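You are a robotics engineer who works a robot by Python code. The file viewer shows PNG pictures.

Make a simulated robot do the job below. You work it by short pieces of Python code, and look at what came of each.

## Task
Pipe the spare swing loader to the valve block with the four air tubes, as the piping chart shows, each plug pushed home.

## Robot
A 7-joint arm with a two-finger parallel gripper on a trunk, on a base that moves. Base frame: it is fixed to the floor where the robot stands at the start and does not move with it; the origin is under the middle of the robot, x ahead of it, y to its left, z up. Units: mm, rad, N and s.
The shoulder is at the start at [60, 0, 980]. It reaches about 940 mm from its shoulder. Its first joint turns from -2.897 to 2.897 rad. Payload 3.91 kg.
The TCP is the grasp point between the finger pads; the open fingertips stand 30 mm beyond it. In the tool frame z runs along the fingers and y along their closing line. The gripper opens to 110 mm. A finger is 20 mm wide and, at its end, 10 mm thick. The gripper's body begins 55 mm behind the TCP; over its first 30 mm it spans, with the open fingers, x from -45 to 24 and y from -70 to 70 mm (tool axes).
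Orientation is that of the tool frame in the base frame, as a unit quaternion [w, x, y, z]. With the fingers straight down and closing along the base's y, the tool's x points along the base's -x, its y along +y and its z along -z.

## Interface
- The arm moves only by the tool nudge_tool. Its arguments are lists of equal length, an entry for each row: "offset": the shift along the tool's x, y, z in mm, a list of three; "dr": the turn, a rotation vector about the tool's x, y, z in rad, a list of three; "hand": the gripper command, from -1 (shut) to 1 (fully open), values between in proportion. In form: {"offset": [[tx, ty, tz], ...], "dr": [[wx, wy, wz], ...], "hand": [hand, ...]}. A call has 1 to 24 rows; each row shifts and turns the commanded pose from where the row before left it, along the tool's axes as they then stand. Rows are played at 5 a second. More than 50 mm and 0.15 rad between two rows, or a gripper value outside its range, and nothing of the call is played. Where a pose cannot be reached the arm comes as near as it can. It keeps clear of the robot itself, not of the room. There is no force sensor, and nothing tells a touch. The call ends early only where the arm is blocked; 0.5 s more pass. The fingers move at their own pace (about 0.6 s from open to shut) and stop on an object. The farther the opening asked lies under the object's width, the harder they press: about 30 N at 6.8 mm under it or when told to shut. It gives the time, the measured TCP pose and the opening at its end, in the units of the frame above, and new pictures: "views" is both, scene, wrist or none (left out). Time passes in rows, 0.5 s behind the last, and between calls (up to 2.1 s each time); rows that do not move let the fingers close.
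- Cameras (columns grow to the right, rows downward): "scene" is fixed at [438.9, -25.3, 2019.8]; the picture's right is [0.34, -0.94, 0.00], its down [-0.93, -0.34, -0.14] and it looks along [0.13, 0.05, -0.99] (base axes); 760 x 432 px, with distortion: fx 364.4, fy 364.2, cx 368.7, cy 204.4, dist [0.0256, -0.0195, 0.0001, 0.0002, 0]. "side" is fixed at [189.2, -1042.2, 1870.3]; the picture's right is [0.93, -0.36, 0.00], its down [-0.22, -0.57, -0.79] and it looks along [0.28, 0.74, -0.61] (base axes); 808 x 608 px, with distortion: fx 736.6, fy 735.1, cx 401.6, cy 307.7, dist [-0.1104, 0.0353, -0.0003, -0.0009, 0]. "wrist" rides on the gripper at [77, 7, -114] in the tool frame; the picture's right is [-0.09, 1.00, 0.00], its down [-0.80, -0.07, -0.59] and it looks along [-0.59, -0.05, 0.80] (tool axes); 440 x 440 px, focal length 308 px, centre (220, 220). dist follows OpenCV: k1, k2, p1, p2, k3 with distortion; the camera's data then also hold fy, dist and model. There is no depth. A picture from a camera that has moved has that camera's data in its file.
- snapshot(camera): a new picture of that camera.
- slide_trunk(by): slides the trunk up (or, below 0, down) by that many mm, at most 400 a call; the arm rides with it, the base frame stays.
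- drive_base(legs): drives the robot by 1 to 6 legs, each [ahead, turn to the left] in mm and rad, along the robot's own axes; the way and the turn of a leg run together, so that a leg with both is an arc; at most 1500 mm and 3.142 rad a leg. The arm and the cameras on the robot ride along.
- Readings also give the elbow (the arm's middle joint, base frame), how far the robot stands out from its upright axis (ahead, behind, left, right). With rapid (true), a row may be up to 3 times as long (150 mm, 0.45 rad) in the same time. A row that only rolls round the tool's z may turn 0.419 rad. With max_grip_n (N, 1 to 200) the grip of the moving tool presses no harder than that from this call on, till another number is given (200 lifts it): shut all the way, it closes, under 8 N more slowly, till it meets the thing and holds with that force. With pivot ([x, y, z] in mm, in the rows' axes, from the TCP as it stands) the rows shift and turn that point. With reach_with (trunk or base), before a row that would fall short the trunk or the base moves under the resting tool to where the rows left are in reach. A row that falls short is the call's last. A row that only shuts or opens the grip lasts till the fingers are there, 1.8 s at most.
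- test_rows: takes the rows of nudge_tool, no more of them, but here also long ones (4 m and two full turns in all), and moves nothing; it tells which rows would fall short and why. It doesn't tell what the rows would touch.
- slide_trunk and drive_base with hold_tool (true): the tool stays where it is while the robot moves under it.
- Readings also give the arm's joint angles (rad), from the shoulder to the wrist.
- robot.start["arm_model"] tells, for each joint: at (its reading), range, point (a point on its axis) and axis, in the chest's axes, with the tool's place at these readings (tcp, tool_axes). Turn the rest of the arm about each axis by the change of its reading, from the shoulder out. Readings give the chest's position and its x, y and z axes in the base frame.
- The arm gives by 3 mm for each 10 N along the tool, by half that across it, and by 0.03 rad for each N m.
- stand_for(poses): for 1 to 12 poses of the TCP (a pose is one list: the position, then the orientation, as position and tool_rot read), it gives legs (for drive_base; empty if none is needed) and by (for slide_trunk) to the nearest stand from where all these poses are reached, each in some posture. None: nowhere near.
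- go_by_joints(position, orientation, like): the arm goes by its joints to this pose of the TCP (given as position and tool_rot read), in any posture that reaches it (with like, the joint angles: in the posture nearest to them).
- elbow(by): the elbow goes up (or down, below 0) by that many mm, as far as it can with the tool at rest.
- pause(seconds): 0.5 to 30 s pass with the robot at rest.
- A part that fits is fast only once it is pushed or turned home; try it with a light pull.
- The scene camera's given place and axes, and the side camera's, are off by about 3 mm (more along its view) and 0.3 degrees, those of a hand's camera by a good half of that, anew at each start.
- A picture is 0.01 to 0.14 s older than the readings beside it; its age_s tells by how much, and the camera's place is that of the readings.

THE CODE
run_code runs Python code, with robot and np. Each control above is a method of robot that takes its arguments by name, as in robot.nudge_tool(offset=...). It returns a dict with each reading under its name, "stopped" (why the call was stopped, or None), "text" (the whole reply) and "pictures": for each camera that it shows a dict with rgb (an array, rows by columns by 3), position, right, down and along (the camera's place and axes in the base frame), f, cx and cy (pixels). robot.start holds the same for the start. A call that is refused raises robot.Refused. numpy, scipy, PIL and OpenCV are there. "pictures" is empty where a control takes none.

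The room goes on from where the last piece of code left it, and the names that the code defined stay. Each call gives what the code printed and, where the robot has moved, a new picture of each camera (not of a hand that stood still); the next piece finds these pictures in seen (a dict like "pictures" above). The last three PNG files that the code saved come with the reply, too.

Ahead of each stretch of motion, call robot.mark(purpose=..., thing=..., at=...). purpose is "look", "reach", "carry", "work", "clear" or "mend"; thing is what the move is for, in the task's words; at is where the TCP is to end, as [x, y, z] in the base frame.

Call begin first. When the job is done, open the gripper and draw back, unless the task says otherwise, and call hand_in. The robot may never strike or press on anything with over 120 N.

Request:
begin()

```text
The code runs in /workdir/runs/start0.
time_s: 0.0
position: [297.1, -286.4, 1185.1]
tool_rot: [0.0, 0.0, 1.0, 0.0]
grip_width: 109.8
joint angles: [-0.021, -0.072, -0.841, 1.641, -0.054, 1.55, -0.817]
elbow: [56.3, -29.6, 1361.8]
trunk travel left (down, up): [-425.0, 185.0]
robot x, y, heading: [-2.9, -1.3, -0.002]
stands out: [352.0, 250.0, 258.0, 355.0]
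chest position: [0.8, 0.2, 979.4]
chest axes: [[1.0, 0.0, 0.0], [0.0, 1.0, 0.0], [0.0, 0.0, 1.0]]
at 0 s; pictures: scene, wrist, side
```

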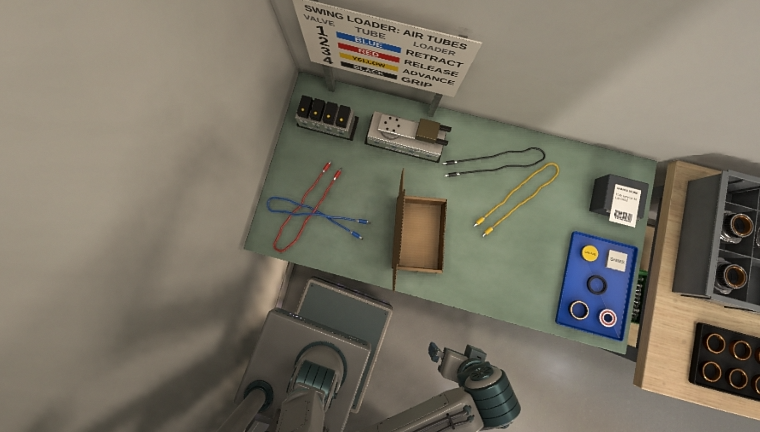

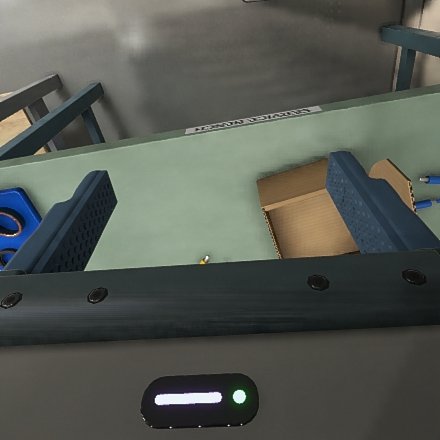

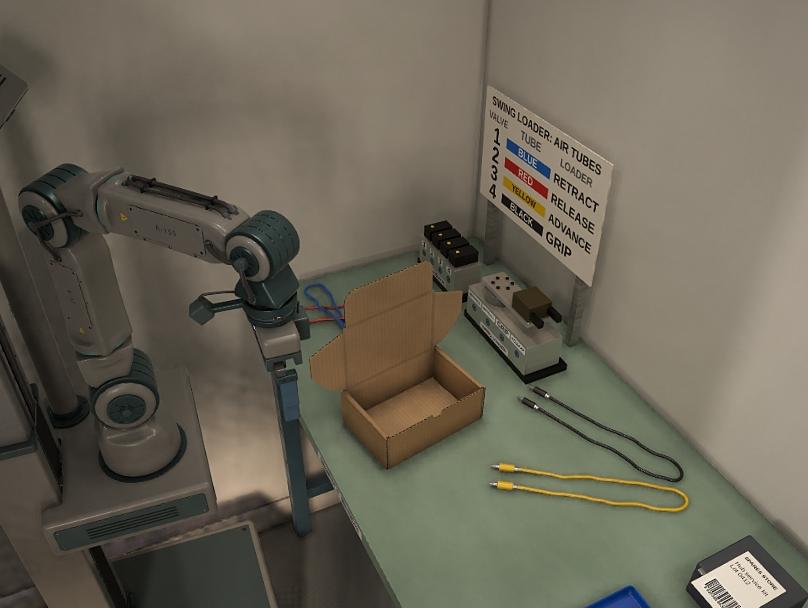

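```python
from PIL import Image
import cv2, json
print(robot.start.keys())
for k,v in robot.start.items():
    if k not in('pictures',): print(k, v)
P=robot.start['pictures']
for k,v in P.items():
    print(k,{a:b for a,b in v.items() if a!='rgb'})
def crop(img,x0,y0,x1,y1,s,name):
    im=Image.fromarray(img[y0:y1,x0:x1]).resize(((x1-x0)*s,(y1-y0)*s),Image.BICUBIC); im.save(name)
crop(P['scene']['rgb'],235,60,585,300,4,'a.png')
crop(P['side']['rgb'],400,200,600,420,5,'b.png')
```

```text
dict_keys(['stopped', 'text', 'time_s', 'position', 'tool_rot', 'grip_width', 'joint angles', 'elbow', 'trunk travel left (down, up)', 'robot x, y, heading', 'stands out', 'chest position', 'chest axes', 'pictures', 'arm_model'])
stopped None
text time_s: 0.0
position: [297.1, -286.4, 1185.1]
tool_rot: [0.0, 0.0, 1.0, 0.0]
grip_width: 109.8
joint angles: [-0.021, -0.072, -0.841, 1.641, -0.054, 1.55, -0.817]
elbow: [56.3, -29.6, 1361.8]
trunk travel left (down, up): [-425.0, 185.0]
robot x, y, heading: [-2.9, -1.3, -0.002]
stands out: [352.0, 250.0, 258.0, 355.0]
chest position: [0.8, 0.2, 979.4]
chest axes: [[1.0, 0.0, 0.0], [0.0, 1.0, 0.0], [0.0, 0.0, 1.0]]
time_s 0.0
position [297.1, -286.4, 1185.1]
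tool_rot [0.0, 0.0, 1.0, 0.0]
grip_width 109.8
joint angles [-0.021, -0.072, -0.841, 1.641, -0.054, 1.55, -0.817]
elbow [56.3, -29.6, 1361.8]
trunk travel left (down, up) [-425.0, 185.0]
robot x, y, heading [-2.9, -1.3, -0.002]
stands out [352.0, 250.0, 258.0, 355.0]
chest position [0.8, 0.2, 979.4]
chest axes [[1.0, 0.0, 0.0], [0.0, 1.0, 0.0], [0.0, 0.0, 1.0]]
arm_model {'at': [-0.02042, -0.07191, -0.84038, 1.64009, -0.05358, 1.5495, -0.81751], 'range': [[-2.86234, 2.86234], [-1.46608, 2.05949], [-2.56563, 2.56563], [0.03491, 2.56563], [-2.86234, 2.86234], [-2.00713, 2.00713], [-3.00197, 3.00197]], 'point': [[60.0, 0.0, -159.9], [60.0, 0.0, 0.1], [51.8, -0.2, 113.8], [58.4, -28.2, 380.9], [134.1, -111.9, 416.2], [296.9, -285.4, 411.2], [296.9, -285.4, 341.2]], 'axis': [[0.0, 0.0, -1.0], [-0.0204, 0.9998, 0.0], [-0.0718, -0.0015, 0.9974], [0.7292, 0.6822, 0.0535], [0.6838, -0.7294, -0.0213], [0.7295, 0.684, 0.0], [0.0, 0.0, -1.0]], 'slides': [False, False, False, False, False, False, False], 'tcp': [296.8, -285.4, 206.2], 'tool_axes': [[-1.0, 0.0001, 0.0], [0.0001, 1.0, 0.0], [0.0, 0.0, -1.0]]}
scene {'position': array([ 438.9,  -25.3, 2019.8]), 'right': array([ 0.3414, -0.9399,  0.    ]), 'down': array([-0.9304, -0.338 , -0.1419]), 'along': array([ 0.1334,  0.0484, -0.9899]), 'f': 364.4, 'cx': 368.7, 'cy': 204.4, 'fy': 364.2, 'dist': array([ 0.0256, -0.0195,  0.0001,  0.0002,  0.    ]), 'model': 'radial', 'age_s': 0.03}
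wrist {'position': array([ 220.5, -279.2, 1299.7]), 'right': array([ 8.88e-02,  9.96e-01, -3.00e-04]), 'down': array([ 0.8005, -0.0712,  0.5952]), 'along': array([ 0.5928, -0.053 , -0.8036]), 'f': 308.0, 'cx': 220.0, 'cy': 220.0, 'age_s': 0.033}
side {'position': array([  189.2, -1042.2,  1870.3]), 'right': array([ 0.9348, -0.3551,  0.    ]), 'down': array([-0.2155, -0.5674, -0.7948]), 'along': array([ 0.2823,  0.743 , -0.6069]), 'f': 736.6, 'cx': 401.6, 'cy': 307.7, 'fy': 735.1, 'dist': array([-0.1104,  0.0353, -0.0003, -0.0009,  0.    ]), 'model': 'radial', 'age_s': 0.038}
at 0 s; pictures: a.png, b.png
```

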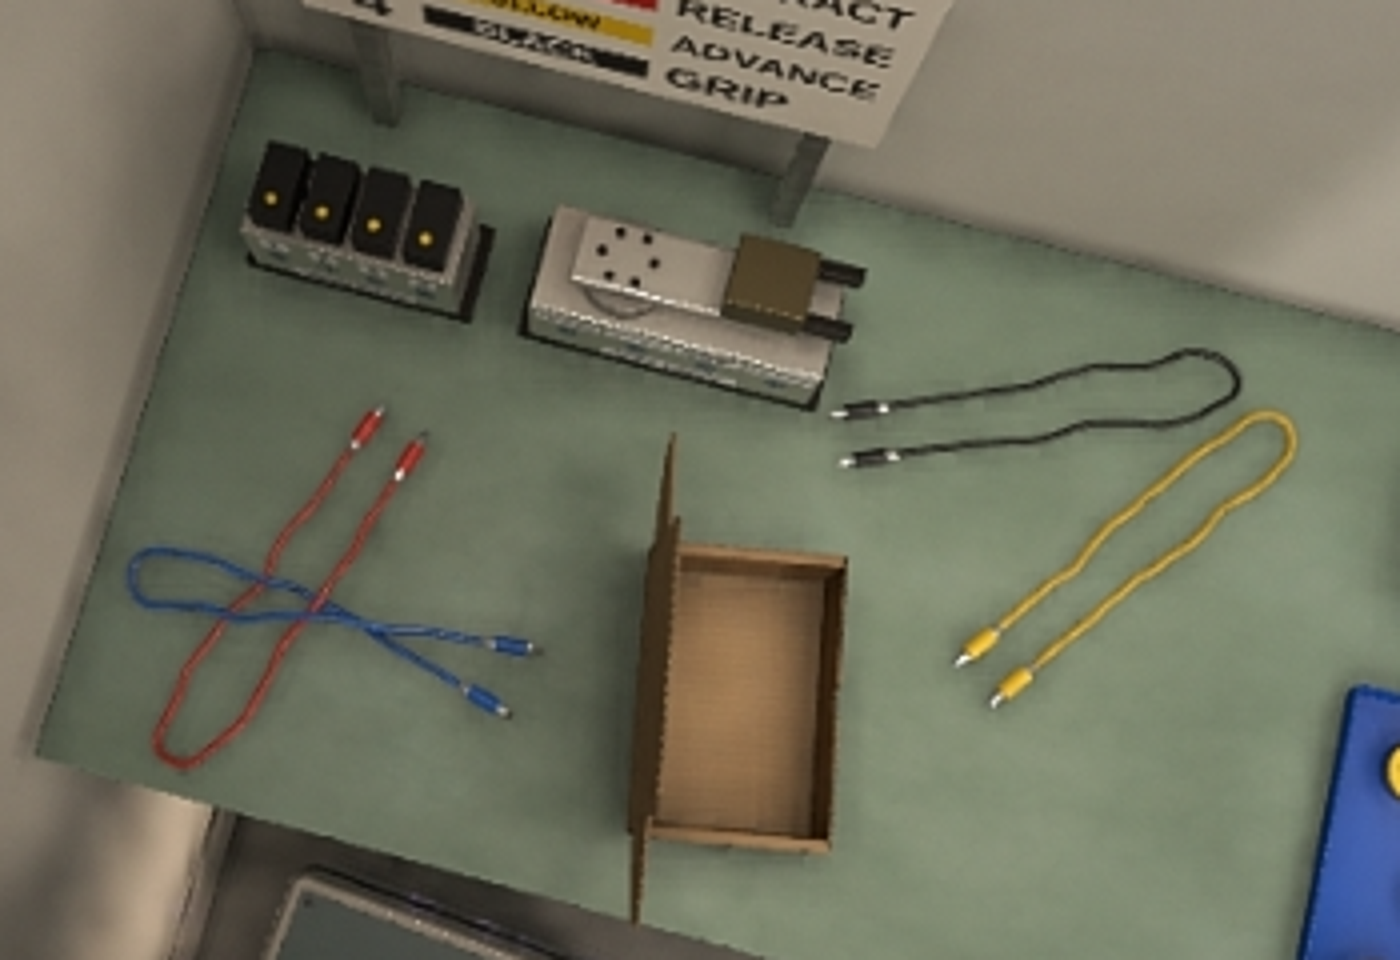

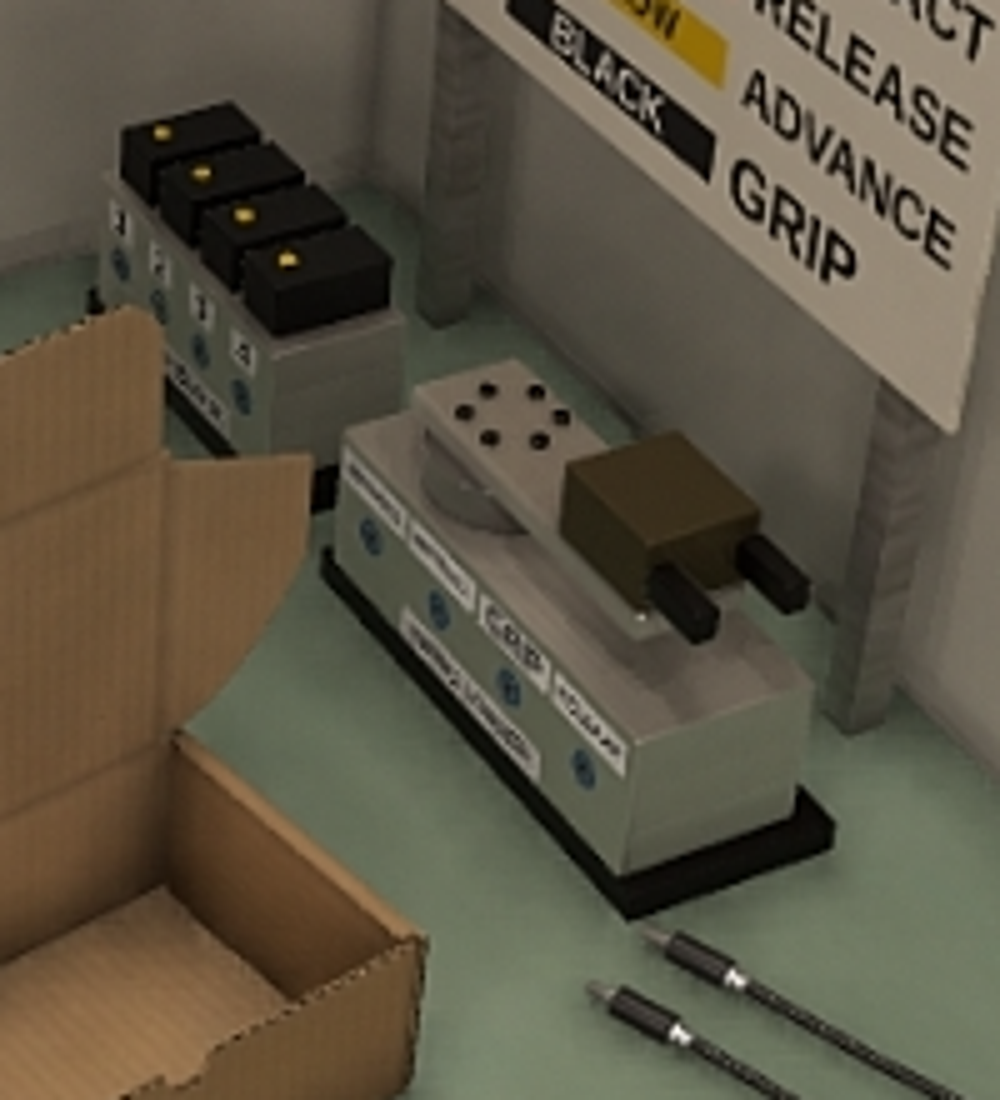

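```python
from scipy.spatial.transform import Rotation as Rot
from scipy.optimize import least_squares
from PIL import ImageDraw
np.set_printoptions(precision=2,suppress=True,linewidth=150)
def Kd(c):
    K=np.array([[c['f'],0,c['cx']],[0,c.get('fy',c['f']),c['cy']],[0,0,1.]])
    return K,np.array(c.get('dist',np.zeros(5)),float)
def Rc(c):
    M=np.array([c['right'],c['down'],c['along']],float)
    u,s,vt=np.linalg.svd(M); return u@vt
def ray(c,uv):
    K,d=Kd(c)
    p=cv2.undistortPoints(np.array([[uv]],float),K,d)[0,0]
    v=Rc(c).T@np.array([p[0],p[1],1.]); return np.array(c['position'],float),v/np.linalg.norm(v)
def proj(c,X):
    K,d=Kd(c); X=np.atleast_2d(np.array(X,float))
    Y=(X-np.array(c['position']))@Rc(c).T
    p,_=cv2.projectPoints(Y,np.zeros(3),np.zeros(3),K,d); p=p[:,0]
    return p[0] if len(p)==1 else p
def onz(c,uv,z):
    o,v=ray(c,uv); return o+v*(z-o[2])/v[2]
def onplane(c,uv,p,n):
    o,v=ray(c,uv); return o+v*np.dot(np.array(p)-o,n)/np.dot(v,n)
def tri(*obs):
    A=np.zeros((3,3));b=np.zeros(3);rs=[]
    for c,uv in obs:
        o,v=ray(c,uv);M=np.eye(3)-np.outer(v,v);A+=M;b+=M@o;rs.append((o,M))
    X=np.linalg.solve(A,b); return X,[round(float(np.linalg.norm(M@(X-o))),2) for o,M in rs]
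def zoom(c,x0,y0,x1,y1,s,name,marks=(),step=10,gain=1.0):
    img=c['rgb'] if isinstance(c,dict) else c
    a=img[y0:y1,x0:x1]
    if gain!=1: a=np.clip(255*(a/255.)**(1/gain),0,255).astype(np.uint8)
    im=Image.fromarray(a).resize(((x1-x0)*s,(y1-y0)*s),Image.BICUBIC)
    d=ImageDraw.Draw(im)
    for x in range(-(-x0//step)*step,x1,step):
        X=(x-x0+.5)*s; d.line([X,0,X,6],fill=(255,255,0)); d.text((X+2,6),str(x),fill=(255,255,0))
    for y in range(-(-y0//step)*step,y1,step):
        Y=(y-y0+.5)*s; d.line([0,Y,6,Y],fill=(255,255,0)); d.text((8,Y-5),str(y),fill=(255,255,0))
    for m in marks:
        X=(m[0]-x0+.5)*s;Y=(m[1]-y0+.5)*s
        d.line([X-5,Y,X+5,Y],fill=(255,0,255)); d.line([X,Y-5,X,Y+5],fill=(255,0,255))
    im.save(name)
S0=P['scene'];D0=P['side'];W0=P['wrist']
def za(x,y): return (235+x/4-.5,60+y/4-.5)
def zb(x,y): return (400+x/5-.5,200+y/5-.5)
for n,a,b in [('led1',(271,198),(162,133)),('led2',(321,211),(201,174)),('led3',(373,225),(244,215)),('led4',(425,238),(289,260)),
  ('blk1',(838,413),(655,937)),('blk2',(845,462),(597,992)),('baseFR',(815,408),(630,917)),('topFR',(822,378),(635,742)),('topFL',(530,302),(343,432)),
  ('boxc',(846,558),(427,940)),('flap',(673,434),(310,455)),('post',(790,225),(850,735))]:
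    print(n,*tri((S0,za(*a)),(D0,zb(*b))))
zoom(D0,290,240,540,480,5,'a.png',step=20)
zoom(S0,280,80,460,180,8,'b.png',gain=1.3)
zoom(D0,460,280,540,380,12,'c.png',gain=1.3)
```

```text
led1 [779.18 309.24 984.89] [1.23, 1.23]
led2 [782.7  271.05 983.86] [1.36, 1.36]
led3 [785.88 230.58 984.8 ] [0.94, 0.94]
led4 [790.13 191.01 983.74] [0.84, 0.84]
blk1 [ 801.79 -150.55  872.24] [2.55, 2.55]
blk2 [ 766.04 -168.81  871.13] [2.15, 2.15]
baseFR [ 801.02 -132.29  867.28] [2.52, 2.52]
topFR [ 798.47 -122.07  951.49] [2.26, 2.26]
topFL [779.82 105.27 950.65] [2.09, 2.09]
boxc [ 678.05 -184.18  941.94] [0.38, 0.38]
flap [ 694.74  -30.79 1052.27] [0.21, 0.21]
post [943.1  -63.96 864.69] [1.75, 1.75]
at 0 s; pictures: a.png, b.png, c.png
```

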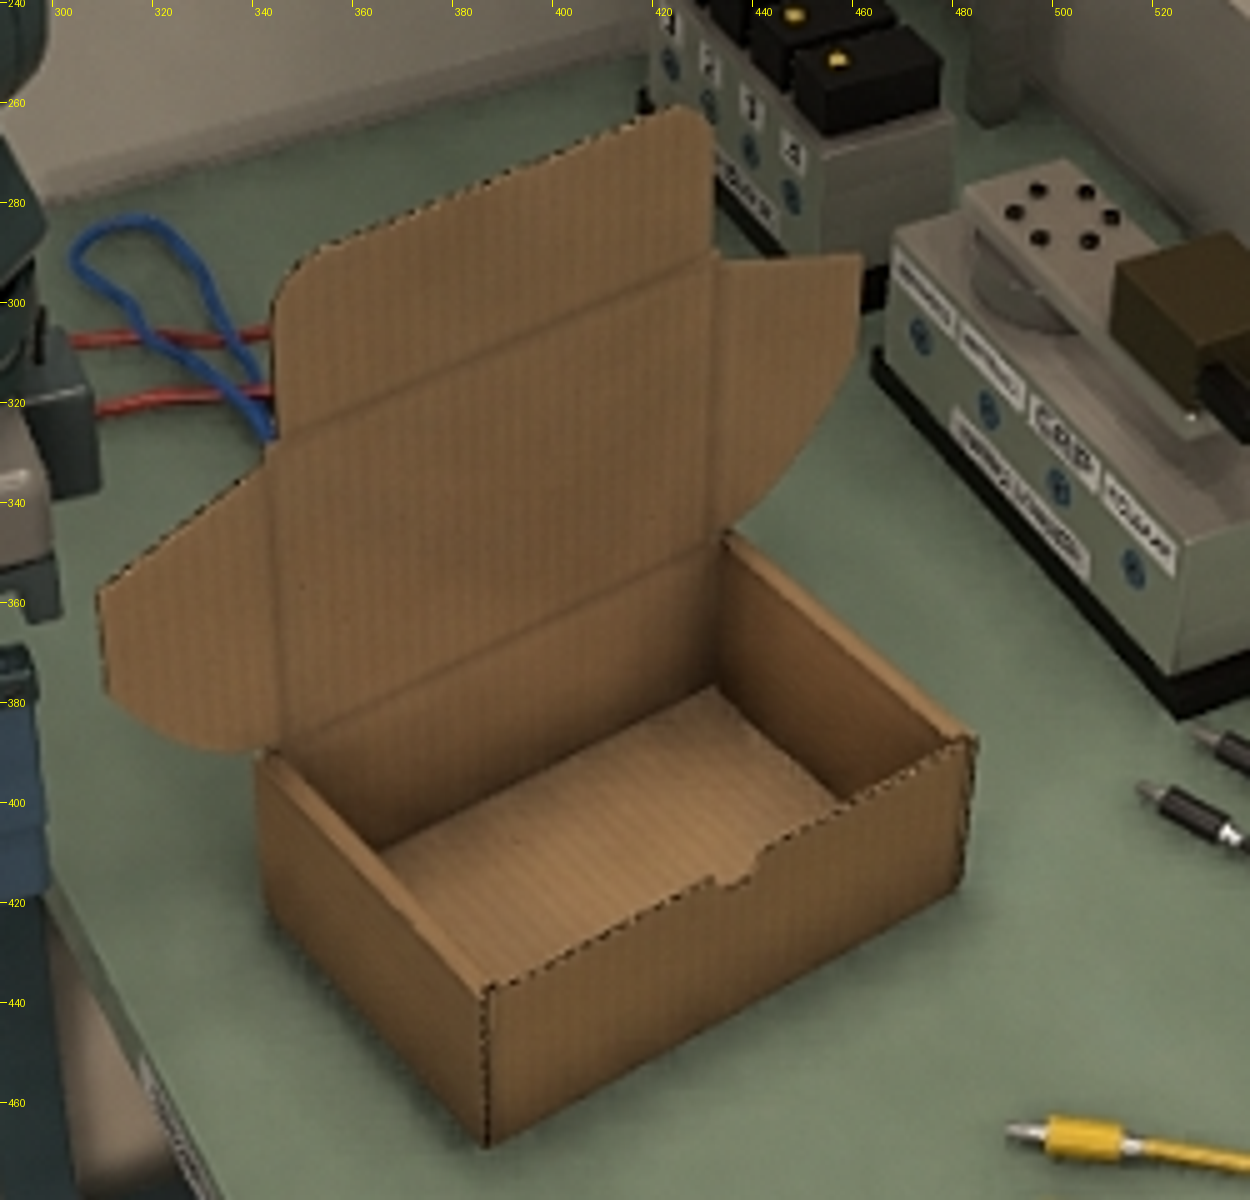

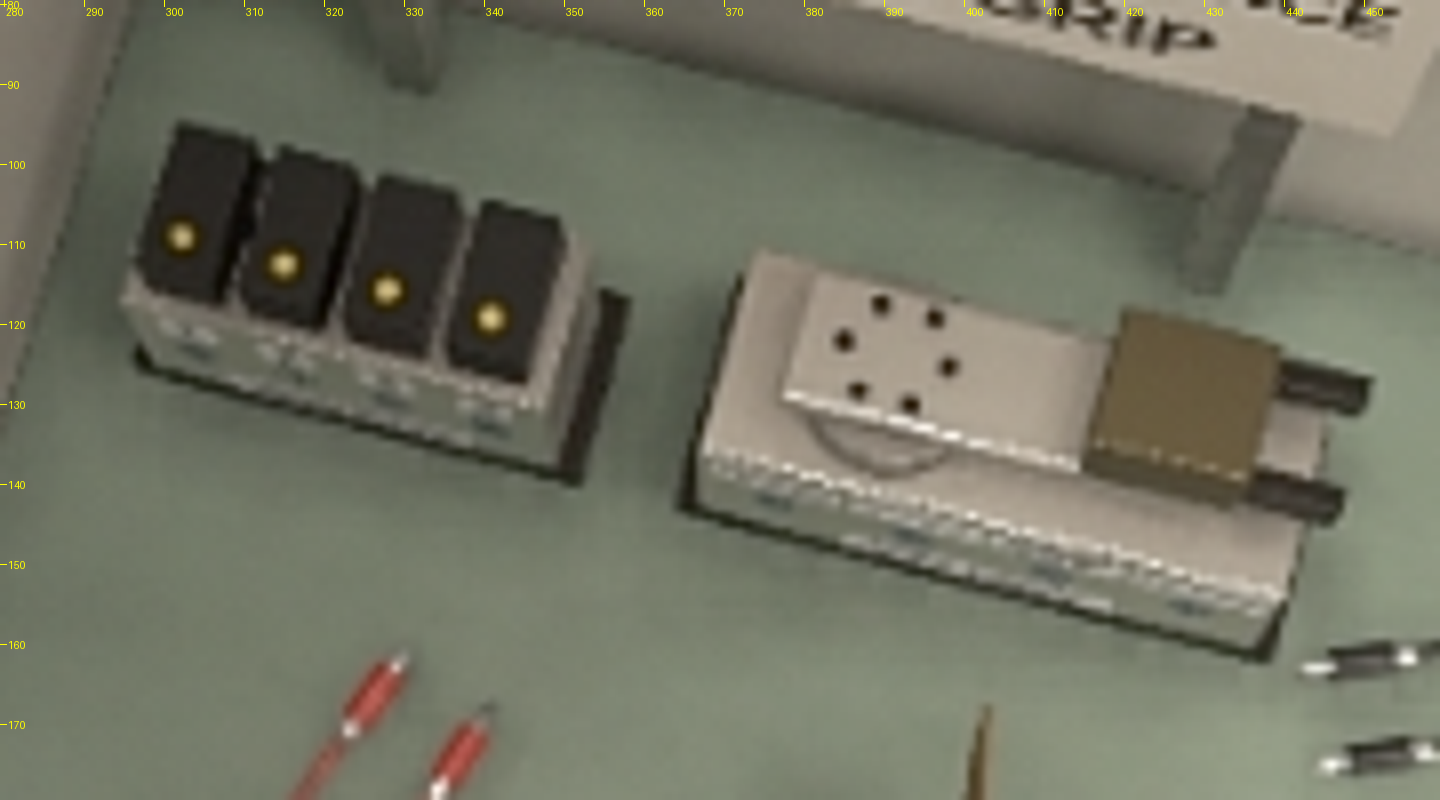

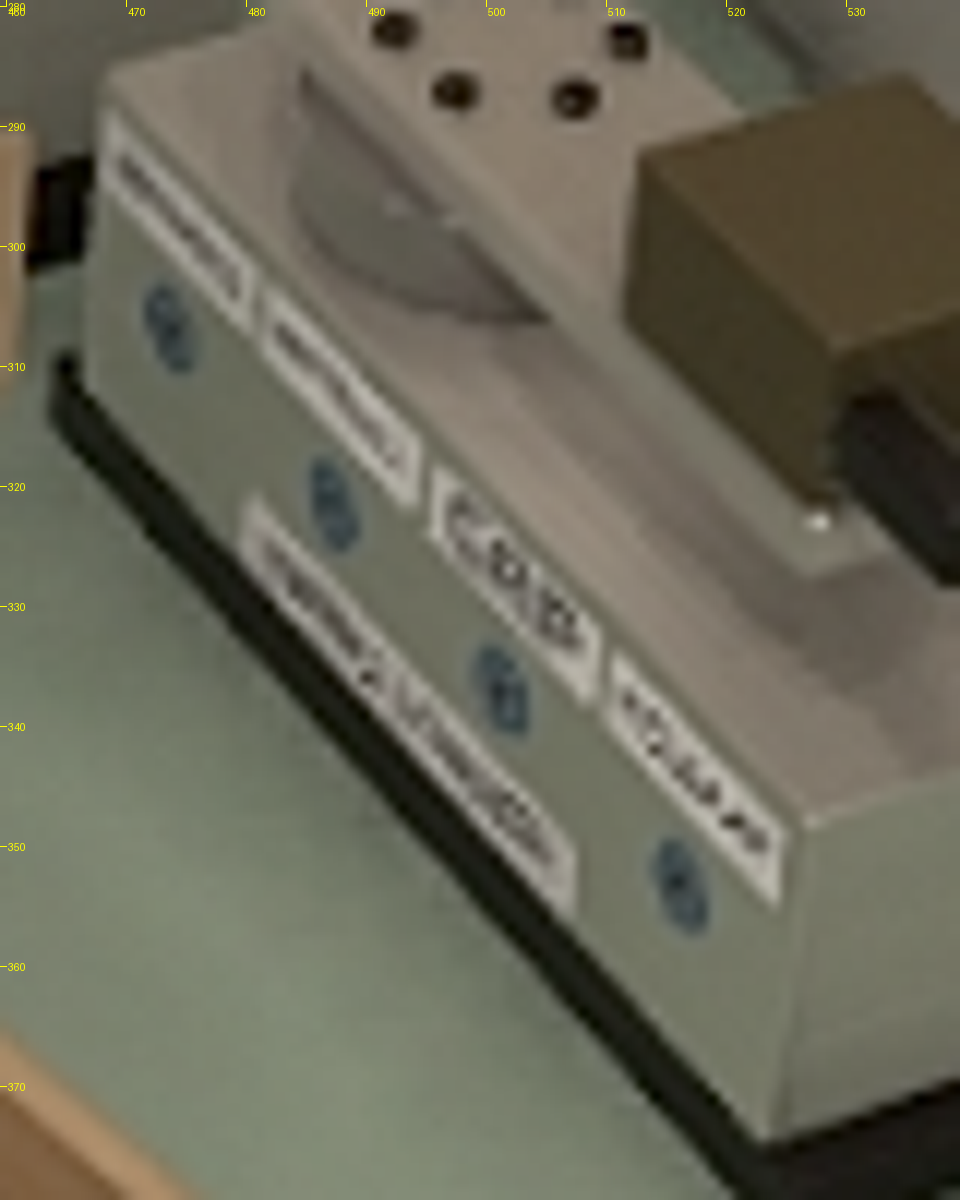

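```python
def z8(x,y): return (280+x/8-.5,80+y/8-.5)
def zc(x,y): return (460+x/12-.5,280+y/12-.5)
def z5(x,y): return (290+x/5-.5,240+y/5-.5)
ports={}
for n,a,b in [('L1',z8(775,500),zc(170,328)),('L2',z8(910,537),zc(334,505)),('L3',z8(1050,572),zc(503,692)),('L4',z8(1190,606),zc(682,886)),
   ('V1',z8(197,348),z5(671,64)),('V2',z8(292,374),z5(710,104)),('V3',z8(390,400),z5(751,150)),('V4',z8(490,425),z5(792,196))]:
    X,e=tri((S0,a),(D0,b)); ports[n]=X; print(n,X,e)
print('box')
for n,a,b in [('rimNR',za(830,848),z5(487,990)),('rimFR',za(846,558),z5(975,738)),('hingeF',za(678,545),z5(725,535)),('hingeN',za(652,835),z5(265,752)),('flapN',za(636,920),z5(98,595)),('flapF',za(673,434),z5(862,255)),
  ('lidtopF',za(676,520),z5(705,110)),('lidtopN',za(652,820),z5(290,270))]:
    print(n,*tri((S0,a),(D0,b)))
for n,p in [('blue1 tip',(540,651)),('blue1 tail',(490,644)),('blue2 tip',(510,715)),('blue2 tail',(464,687)),('red1 tip',(382,408)),('red1 tail',(355,446)),('red2 tip',(425,433)),('red2 tail',(397,478)),
 ('yel1 tip',(955,665)),('yel1 tail',(1002,628)),('yel2 tip',(991,707)),('yel2 tail',(1035,668)),('blk1 tip',(830,414)),('blk1 tail',(890,407)),('blk2 tip',(838,463)),('blk2 tail',(900,455)),
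 ('tabNL',(38,752)),('tabFL',(255,45)),('tabN',(740,950)),('tabF',(1390,328)),('blueloop',(130,578)),('redloop',(180,767)),('yelloop',(1285,418)),('blkloop',(1238,380))]:
    print(n,onz(S0,za(*p),870))
zoom(S0,255,150,385,260,10,'a.png',gain=1.2)
zoom(S0,435,135,575,245,10,'b.png',gain=1.2)
zoom(D0,480,370,700,520,6,'c.png',gain=1.2)
```

```text
L1 [779.99  73.97 916.21] [1.62, 1.62]
L2 [785.05  19.17 914.81] [0.92, 0.92]
L3 [790.04 -36.83 914.49] [1.33, 1.33]
L4 [795.35 -92.5  914.41] [1.68, 1.68]
V1 [760.2  308.92 916.89] [1.62, 1.62]
V2 [763.29 269.64 917.73] [1.15, 1.15]
V3 [767.08 230.01 916.16] [1.08, 1.08]
V4 [770.41 189.56 916.28] [1.61, 1.61]
box
rimNR [ 469.8  -238.93  945.21] [1.78, 1.78]
rimFR [ 677.56 -183.95  942.99] [0.64, 0.64]
hingeF [635.91 -60.96 956.73] [6.25, 6.25]
hingeN [ 432.8  -113.52  956.6 ] [3.46, 3.46]
flapN [ 378.25 -114.08 1048.56] [3.31, 3.31]
flapF [ 695.15  -30.89 1052.12] [0.16, 0.16]
lidtopF [ 620.22  -49.79 1147.55] [0.48, 0.48]
lidtopN [ 448.93  -96.05 1153.47] [4.22, 4.22]
blue1 tip [541.02   9.07 870.  ]
blue1 tail [532.74  48.18 870.  ]
blue2 tip [485.5   14.01 870.  ]
blue2 tail [493.79  55.67 870.  ]
red1 tip [683.09 196.8  870.  ]
red1 tail [646.18 206.07 870.  ]
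red2 tip [675.55 156.78 870.  ]
red2 tail [633.1 164.9 870. ]
yel1 tip [ 642.45 -302.23  870.  ]
yel1 tail [ 683.11 -328.16  870.  ]
yel2 tip [ 620.56 -338.67  870.  ]
yel2 tail [ 661.67 -361.93  870.  ]
blk1 tip [ 802.09 -145.75  870.  ]
blk1 tail [ 824.1  -189.46  870.  ]
blk2 tip [ 765.82 -164.57  870.  ]
blk2 tail [ 789.04 -209.34  870.  ]
tabNL [332.79 350.82 870.  ]
tabFL [938.79 407.51 870.  ]
tabN [ 377.06 -213.67  870.  ]
tabF [1024.13 -549.15  870.  ]
blueloop [484.54 335.61 870.  ]
redloop [359.61 242.4  870.  ]
yelloop [ 923.12 -490.27  870.  ]
blkloop [ 940.72 -446.15  870.  ]
at 0 s; pictures: a.png, b.png, c.png
```

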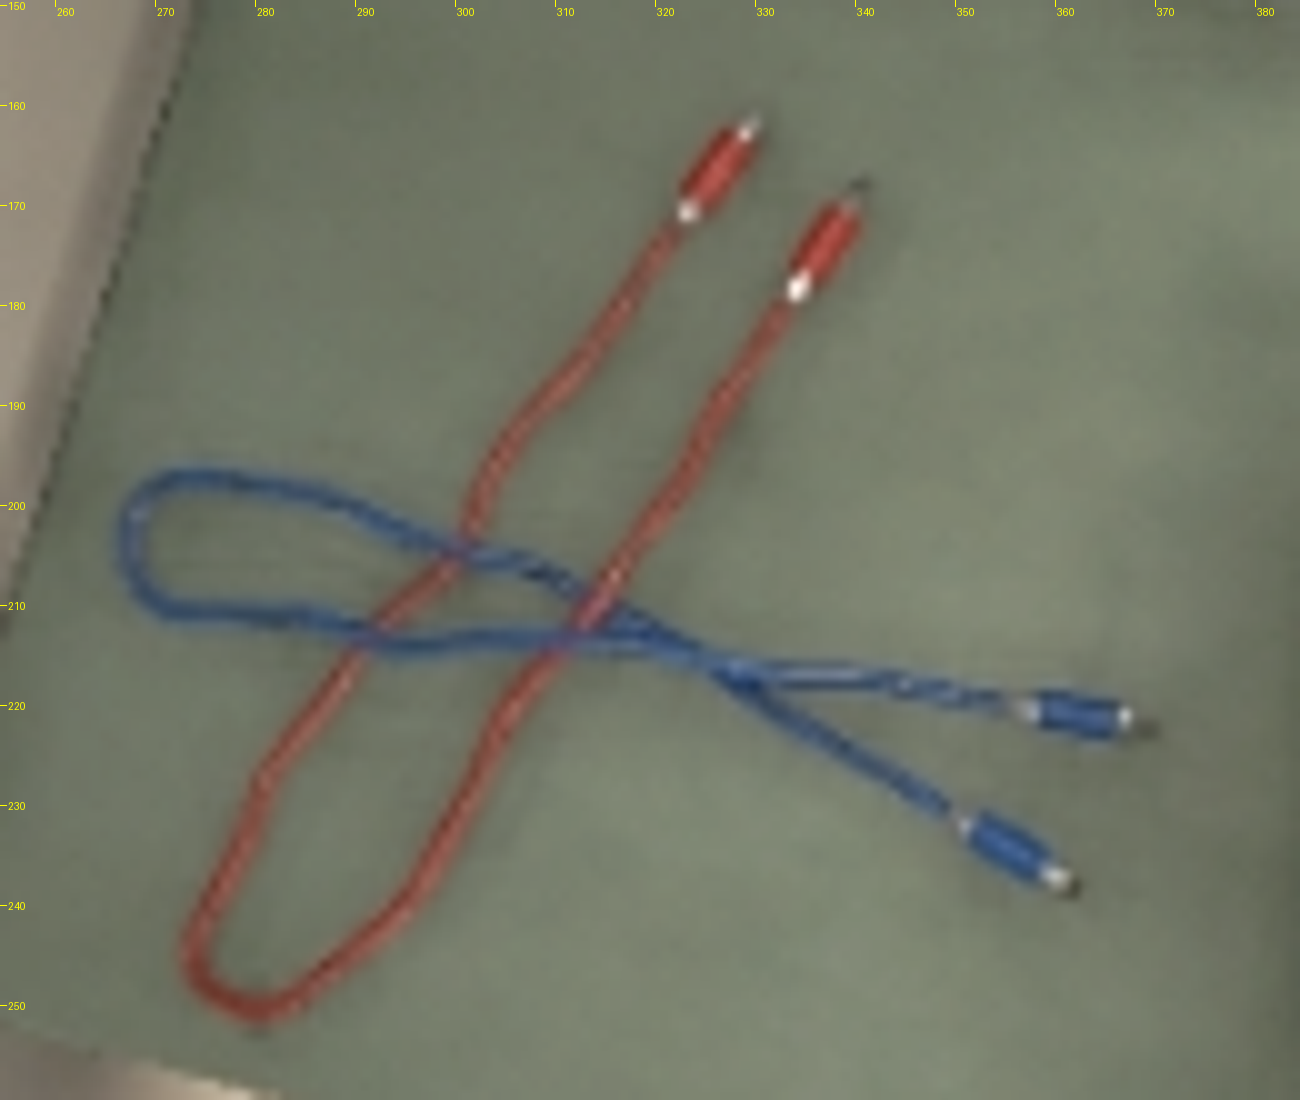

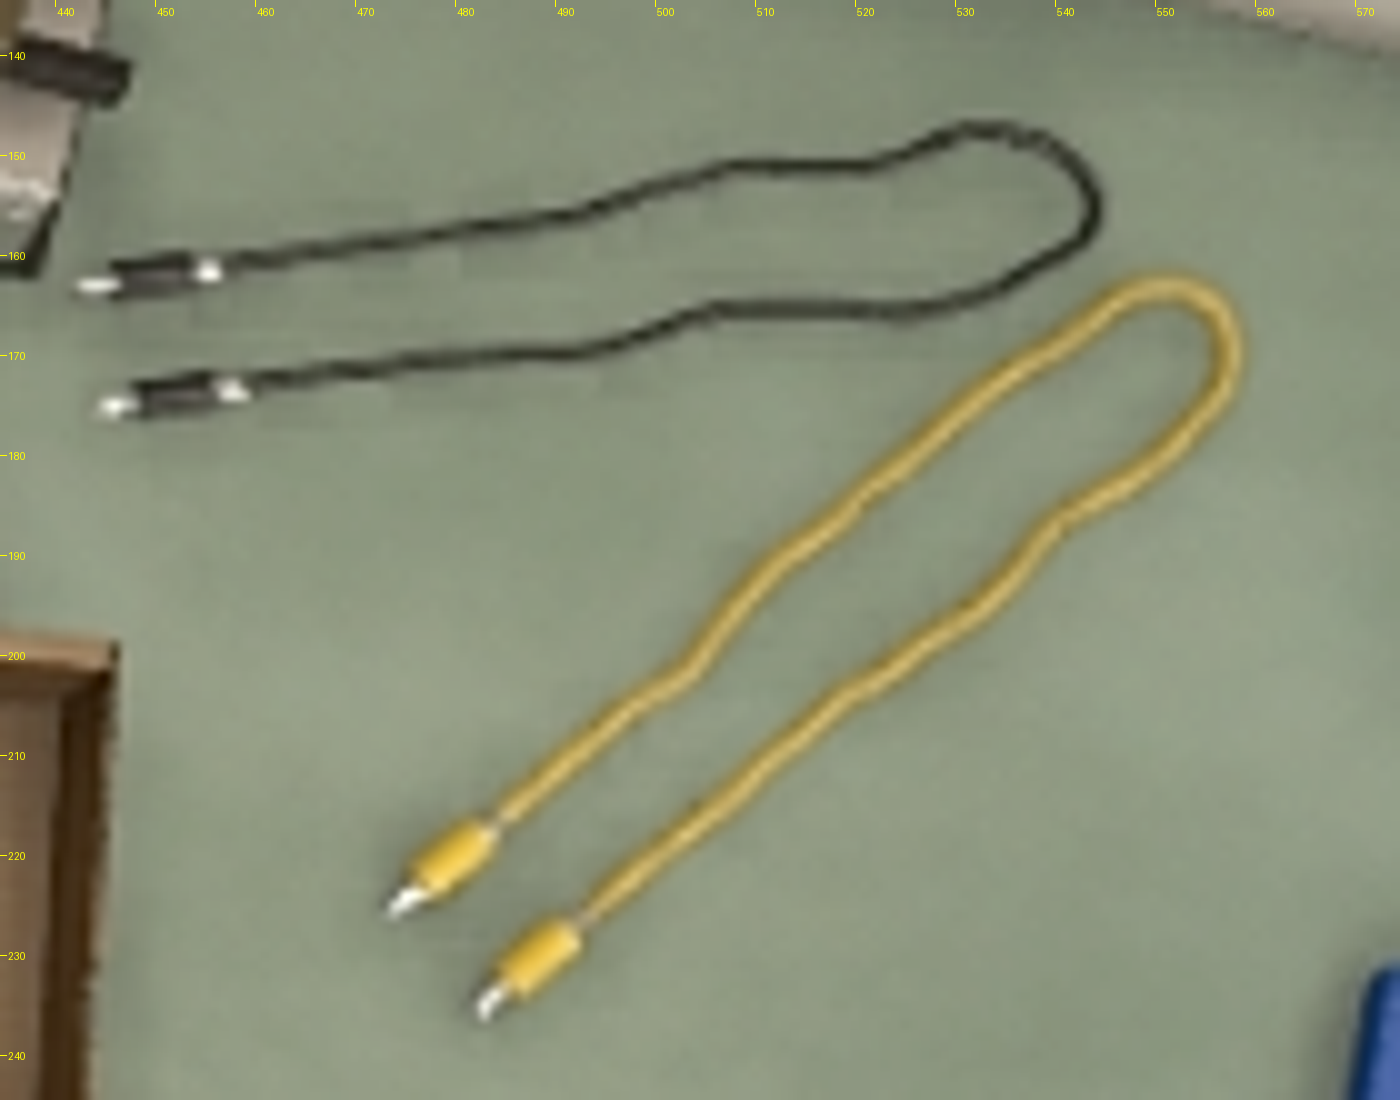

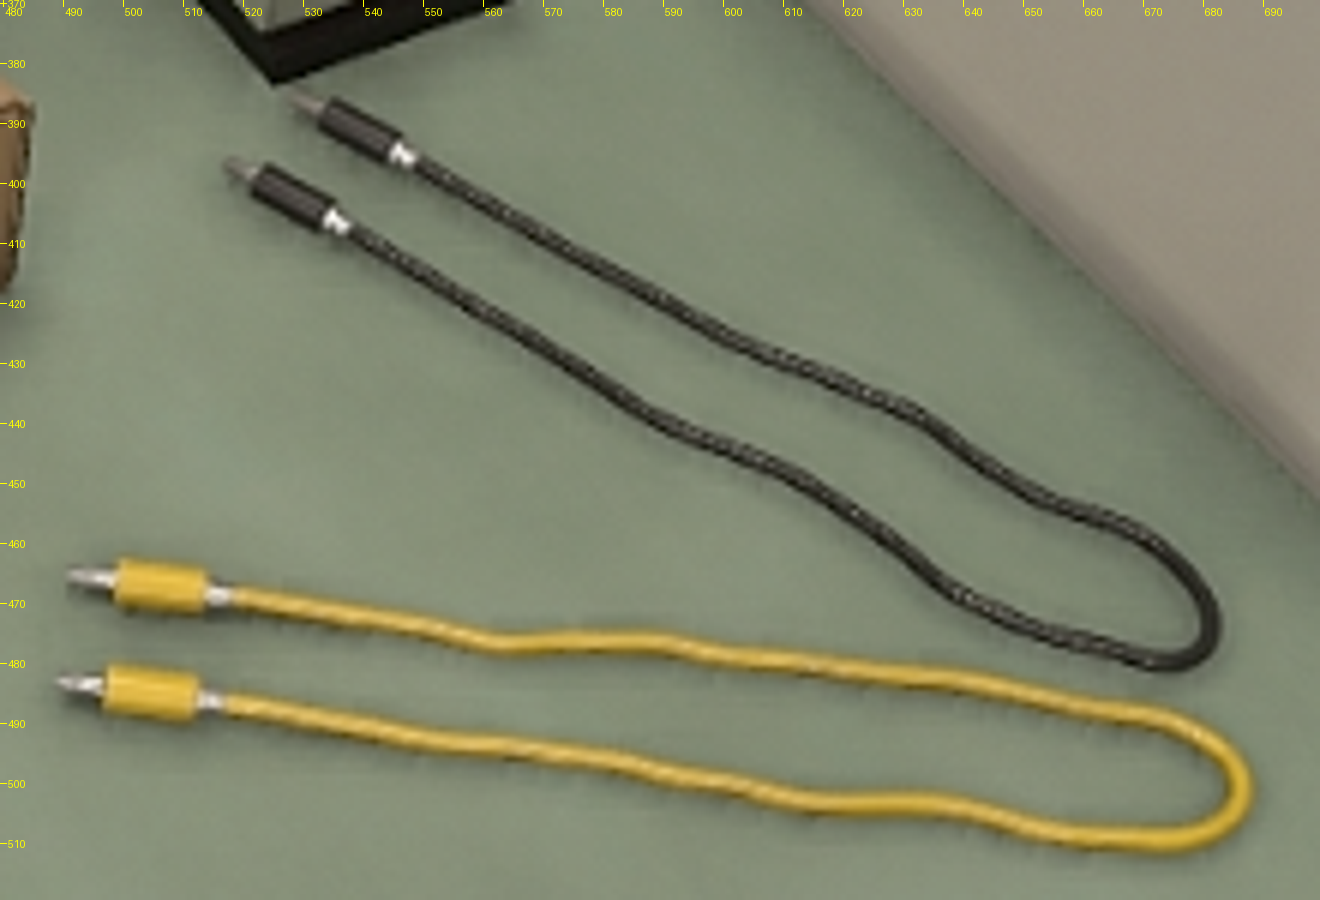

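```python
zoom(D0,170,190,350,440,5,'a.png',gain=1.4,step=20)
zoom(S0,200,250,540,432,4,'b.png',gain=1.4,step=20)
zoom(D0,295,270,355,335,16,'c.png',gain=1.3)
print(proj(D0,[[297.1,-286.4,1185.1],[220.5,-279.2,1299.7],[297.1,-286.4,1155.1],[297.1,-286.4,1240]]))
print(proj(S0,[[297.1,-286.4,1185.1],[220.5,-279.2,1299.7],[297.1,-286.4,1155.1],[297.1,-286.4,1240]]))
```

```text
[[279.57 374.93]
 [209.8  318.66]
 [281.78 390.72]
 [275.34 344.46]]
[[459.51 360.41]
 [458.42 418.18]
 [456.22 356.65]
 [466.22 368.08]]
at 0 s; pictures: a.png, b.png, c.png
```

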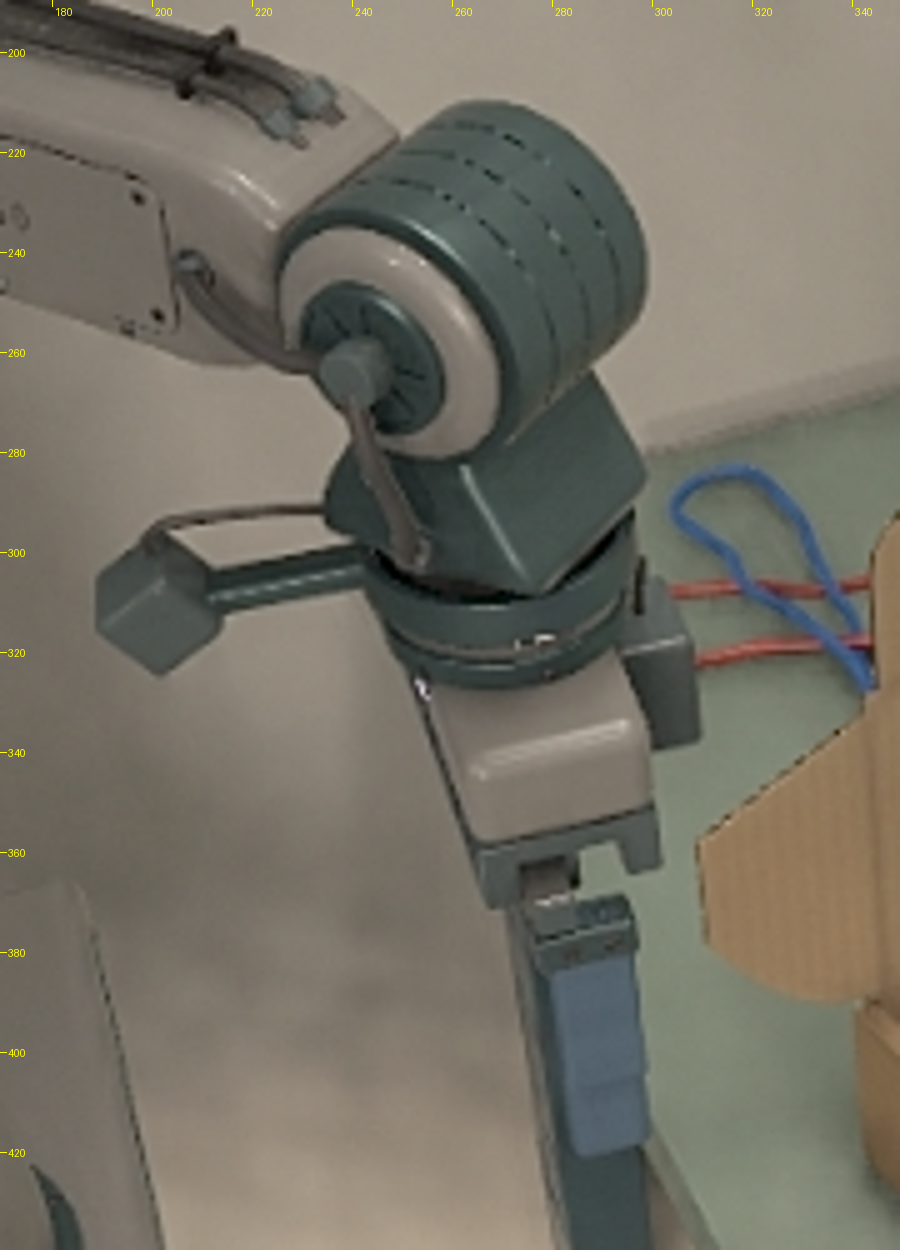

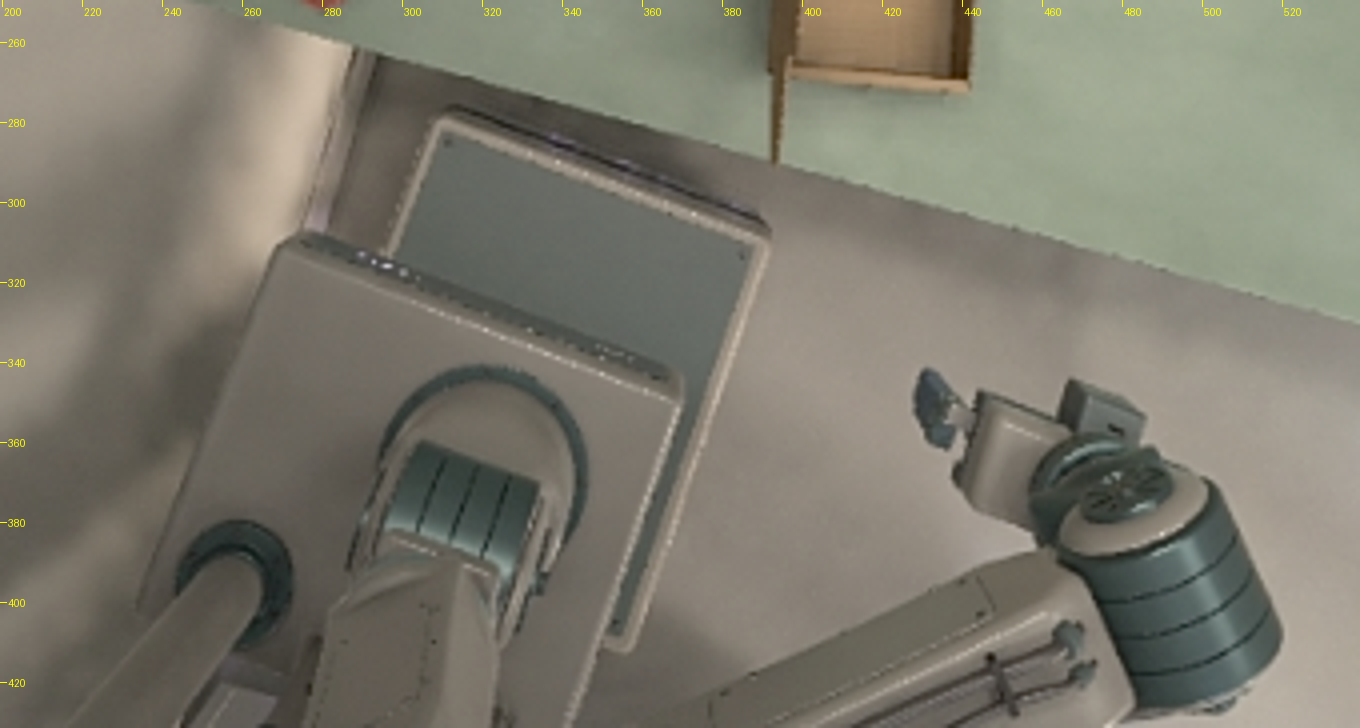

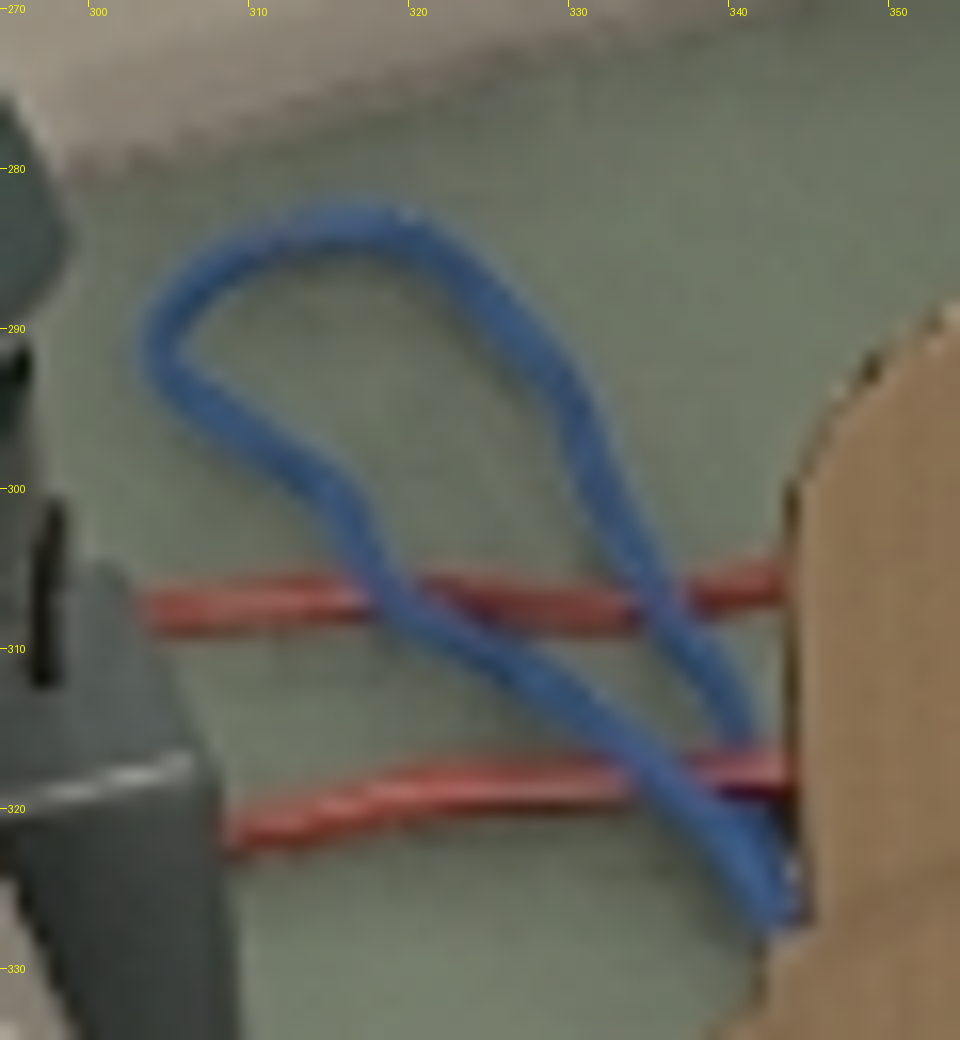

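```python
Ls=np.array([ports[k] for k in('L1','L2','L3','L4')]);Vs=np.array([ports[k] for k in('V1','V2','V3','V4')])
for A in (Ls,Vs,np.vstack([Ls,Vs])):
    print('slope deg',np.degrees(np.arctan(-np.polyfit(A[:,1],A[:,0],1)[0])))
TH=np.radians(5.1)
ea=np.array([np.cos(TH),np.sin(TH),0]);eb=np.array([-np.sin(TH),np.cos(TH),0]);ez=np.array([0,0,1.])
RB=np.array([ea,eb,ez]).T
def toB(X): return np.array(X)@RB
def frB(X): return np.array(X)@RB.T
for k in ports: print(k,toB(ports[k]))
for n,a,b in [('headFL top',z8(1097,437),zb(566,460)),('headFR top',z8(1255,478),zb(652,545)),('headBR top',z8(1280,347),zb(760,515)),('headBL',z8(1125,310),zb(680,432)),
 ('armFL',z8(785,392),zb(414,388)),('armBL',z8(815,270),zb(515,360)),('jawF end',z8(1340,500),zb(706,615)),('coil4FR',z8(525,378),zb(275,290)),('coil1FL',z8(140,268),zb(122,130)),('coil4BR',z8(562,218),zb(390,255)),
 ('flapF',za(673,434),z5(862,255)),('lidtopF',za(676,520),z5(705,110)),('rimFR',za(846,558),z5(975,738)),('rimNR',za(830,848),z5(487,990)),('hingeF',za(678,545),z5(725,535)),('flapN',za(636,920),z5(98,595)),('lidtopN',za(652,820),z5(290,270)),
 ('chartBR',(454,96),(590,286)),('chartTR',(482,42),(615,166)),('chartBL',(308,61),(480,192)),('tabFL',za(255,45),zb(370,185))]:
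    X,e=tri((S0,a),(D0,b));print(n,toB(X),e)
for n,p in [('tabNL',(38,752)),('tabFL',(255,45)),('tabN',(740,950)),('tabF',(1390,328))]: print(n,toB(onz(S0,za(*p),865)))
print('platform',onz(S0,(269,308),800),onz(S0,(370,345),800), 'base',onz(S0,(310,276),250),onz(S0,(392,306),250))
print('wall floor',toB(onz(S0,(287,262),0)),toB(onz(S0,(275,305),0)))
zoom(S0,200,0,400,300,4,'a.png',gain=1.4,step=20)
zoom(D0,280,60,640,320,4,'b.png',gain=1.4,step=20)
zoom(D0,0,330,360,608,3,'c.png',gain=1.6,step=20)
```

```text
slope deg 5.25645797048866
slope deg 4.947487851453189
slope deg 4.973855645626601
L1 [783.47   4.34 916.21]
L2 [783.65 -50.69 914.81]
L3 [ 783.64 -106.92  914.49]
L4 [ 783.98 -162.83  914.41]
V1 [784.65 240.12 916.89]
V2 [784.24 200.72 917.73]
V3 [784.49 160.91 916.16]
V4 [784.21 120.32 916.28]
headFL top [ 800.06 -106.5  1024.69] [2.1, 2.1]
headFR top [ 801.24 -164.46 1022.05] [1.52, 1.52]
headBR top [ 852.79 -162.41 1017.87] [1.02, 1.02]
headBL [ 852.14 -105.86 1020.63] [0.15, 0.15]
armFL [801.45   6.96 987.04] [1.93, 1.93]
armBL [851.18   7.96 985.54] [1.1, 1.1]
jawF end [ 805.55 -196.95 1009.7 ] [1.56, 1.56]
coil4FR [784.97 100.71 984.49] [0.15, 0.15]
coil1FL [788.3  250.45 984.06] [0.83, 0.83]
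coil4BR [847.13 104.42 983.55] [1.38, 1.38]
flapF [ 689.65  -92.56 1052.12] [0.16, 0.16]
lidtopF [ 613.34 -104.73 1147.55] [0.48, 0.48]
rimFR [ 658.52 -243.45  942.99] [0.64, 0.64]
rimNR [ 446.7  -279.75  945.21] [1.78, 1.78]
hingeF [ 627.98 -117.25  956.73] [6.25, 6.25]
flapN [ 366.61 -147.25 1048.56] [3.31, 3.31]
lidtopN [ 438.61 -135.58 1153.47] [4.22, 4.22]
chartBR [ 927.36 -180.5  1045.99] [1.54, 1.54]
chartTR [ 932.17 -180.5  1300.63] [0.21, 0.21]
chartBL [ 929.94  246.   1040.24] [2.26, 2.26]
tabFL [974.07 325.33 862.09] [0.89, 0.89]
tabNL [362.34 321.52 865.  ]
tabFL [973.63 324.13 865.  ]
tabN [ 356.23 -247.13  865.  ]
tabF [ 973.59 -640.51  865.  ]
platform [174.3 222.1 800. ] [ 178.06 -124.47  800.  ] base [257.77 206.45 250.  ] [ 260.35 -206.9   250.  ]
wall floor [292.65 360.03   0.  ] [ 57.98 356.3    0.  ]
at 0 s; pictures: a.png, b.png, c.png
```

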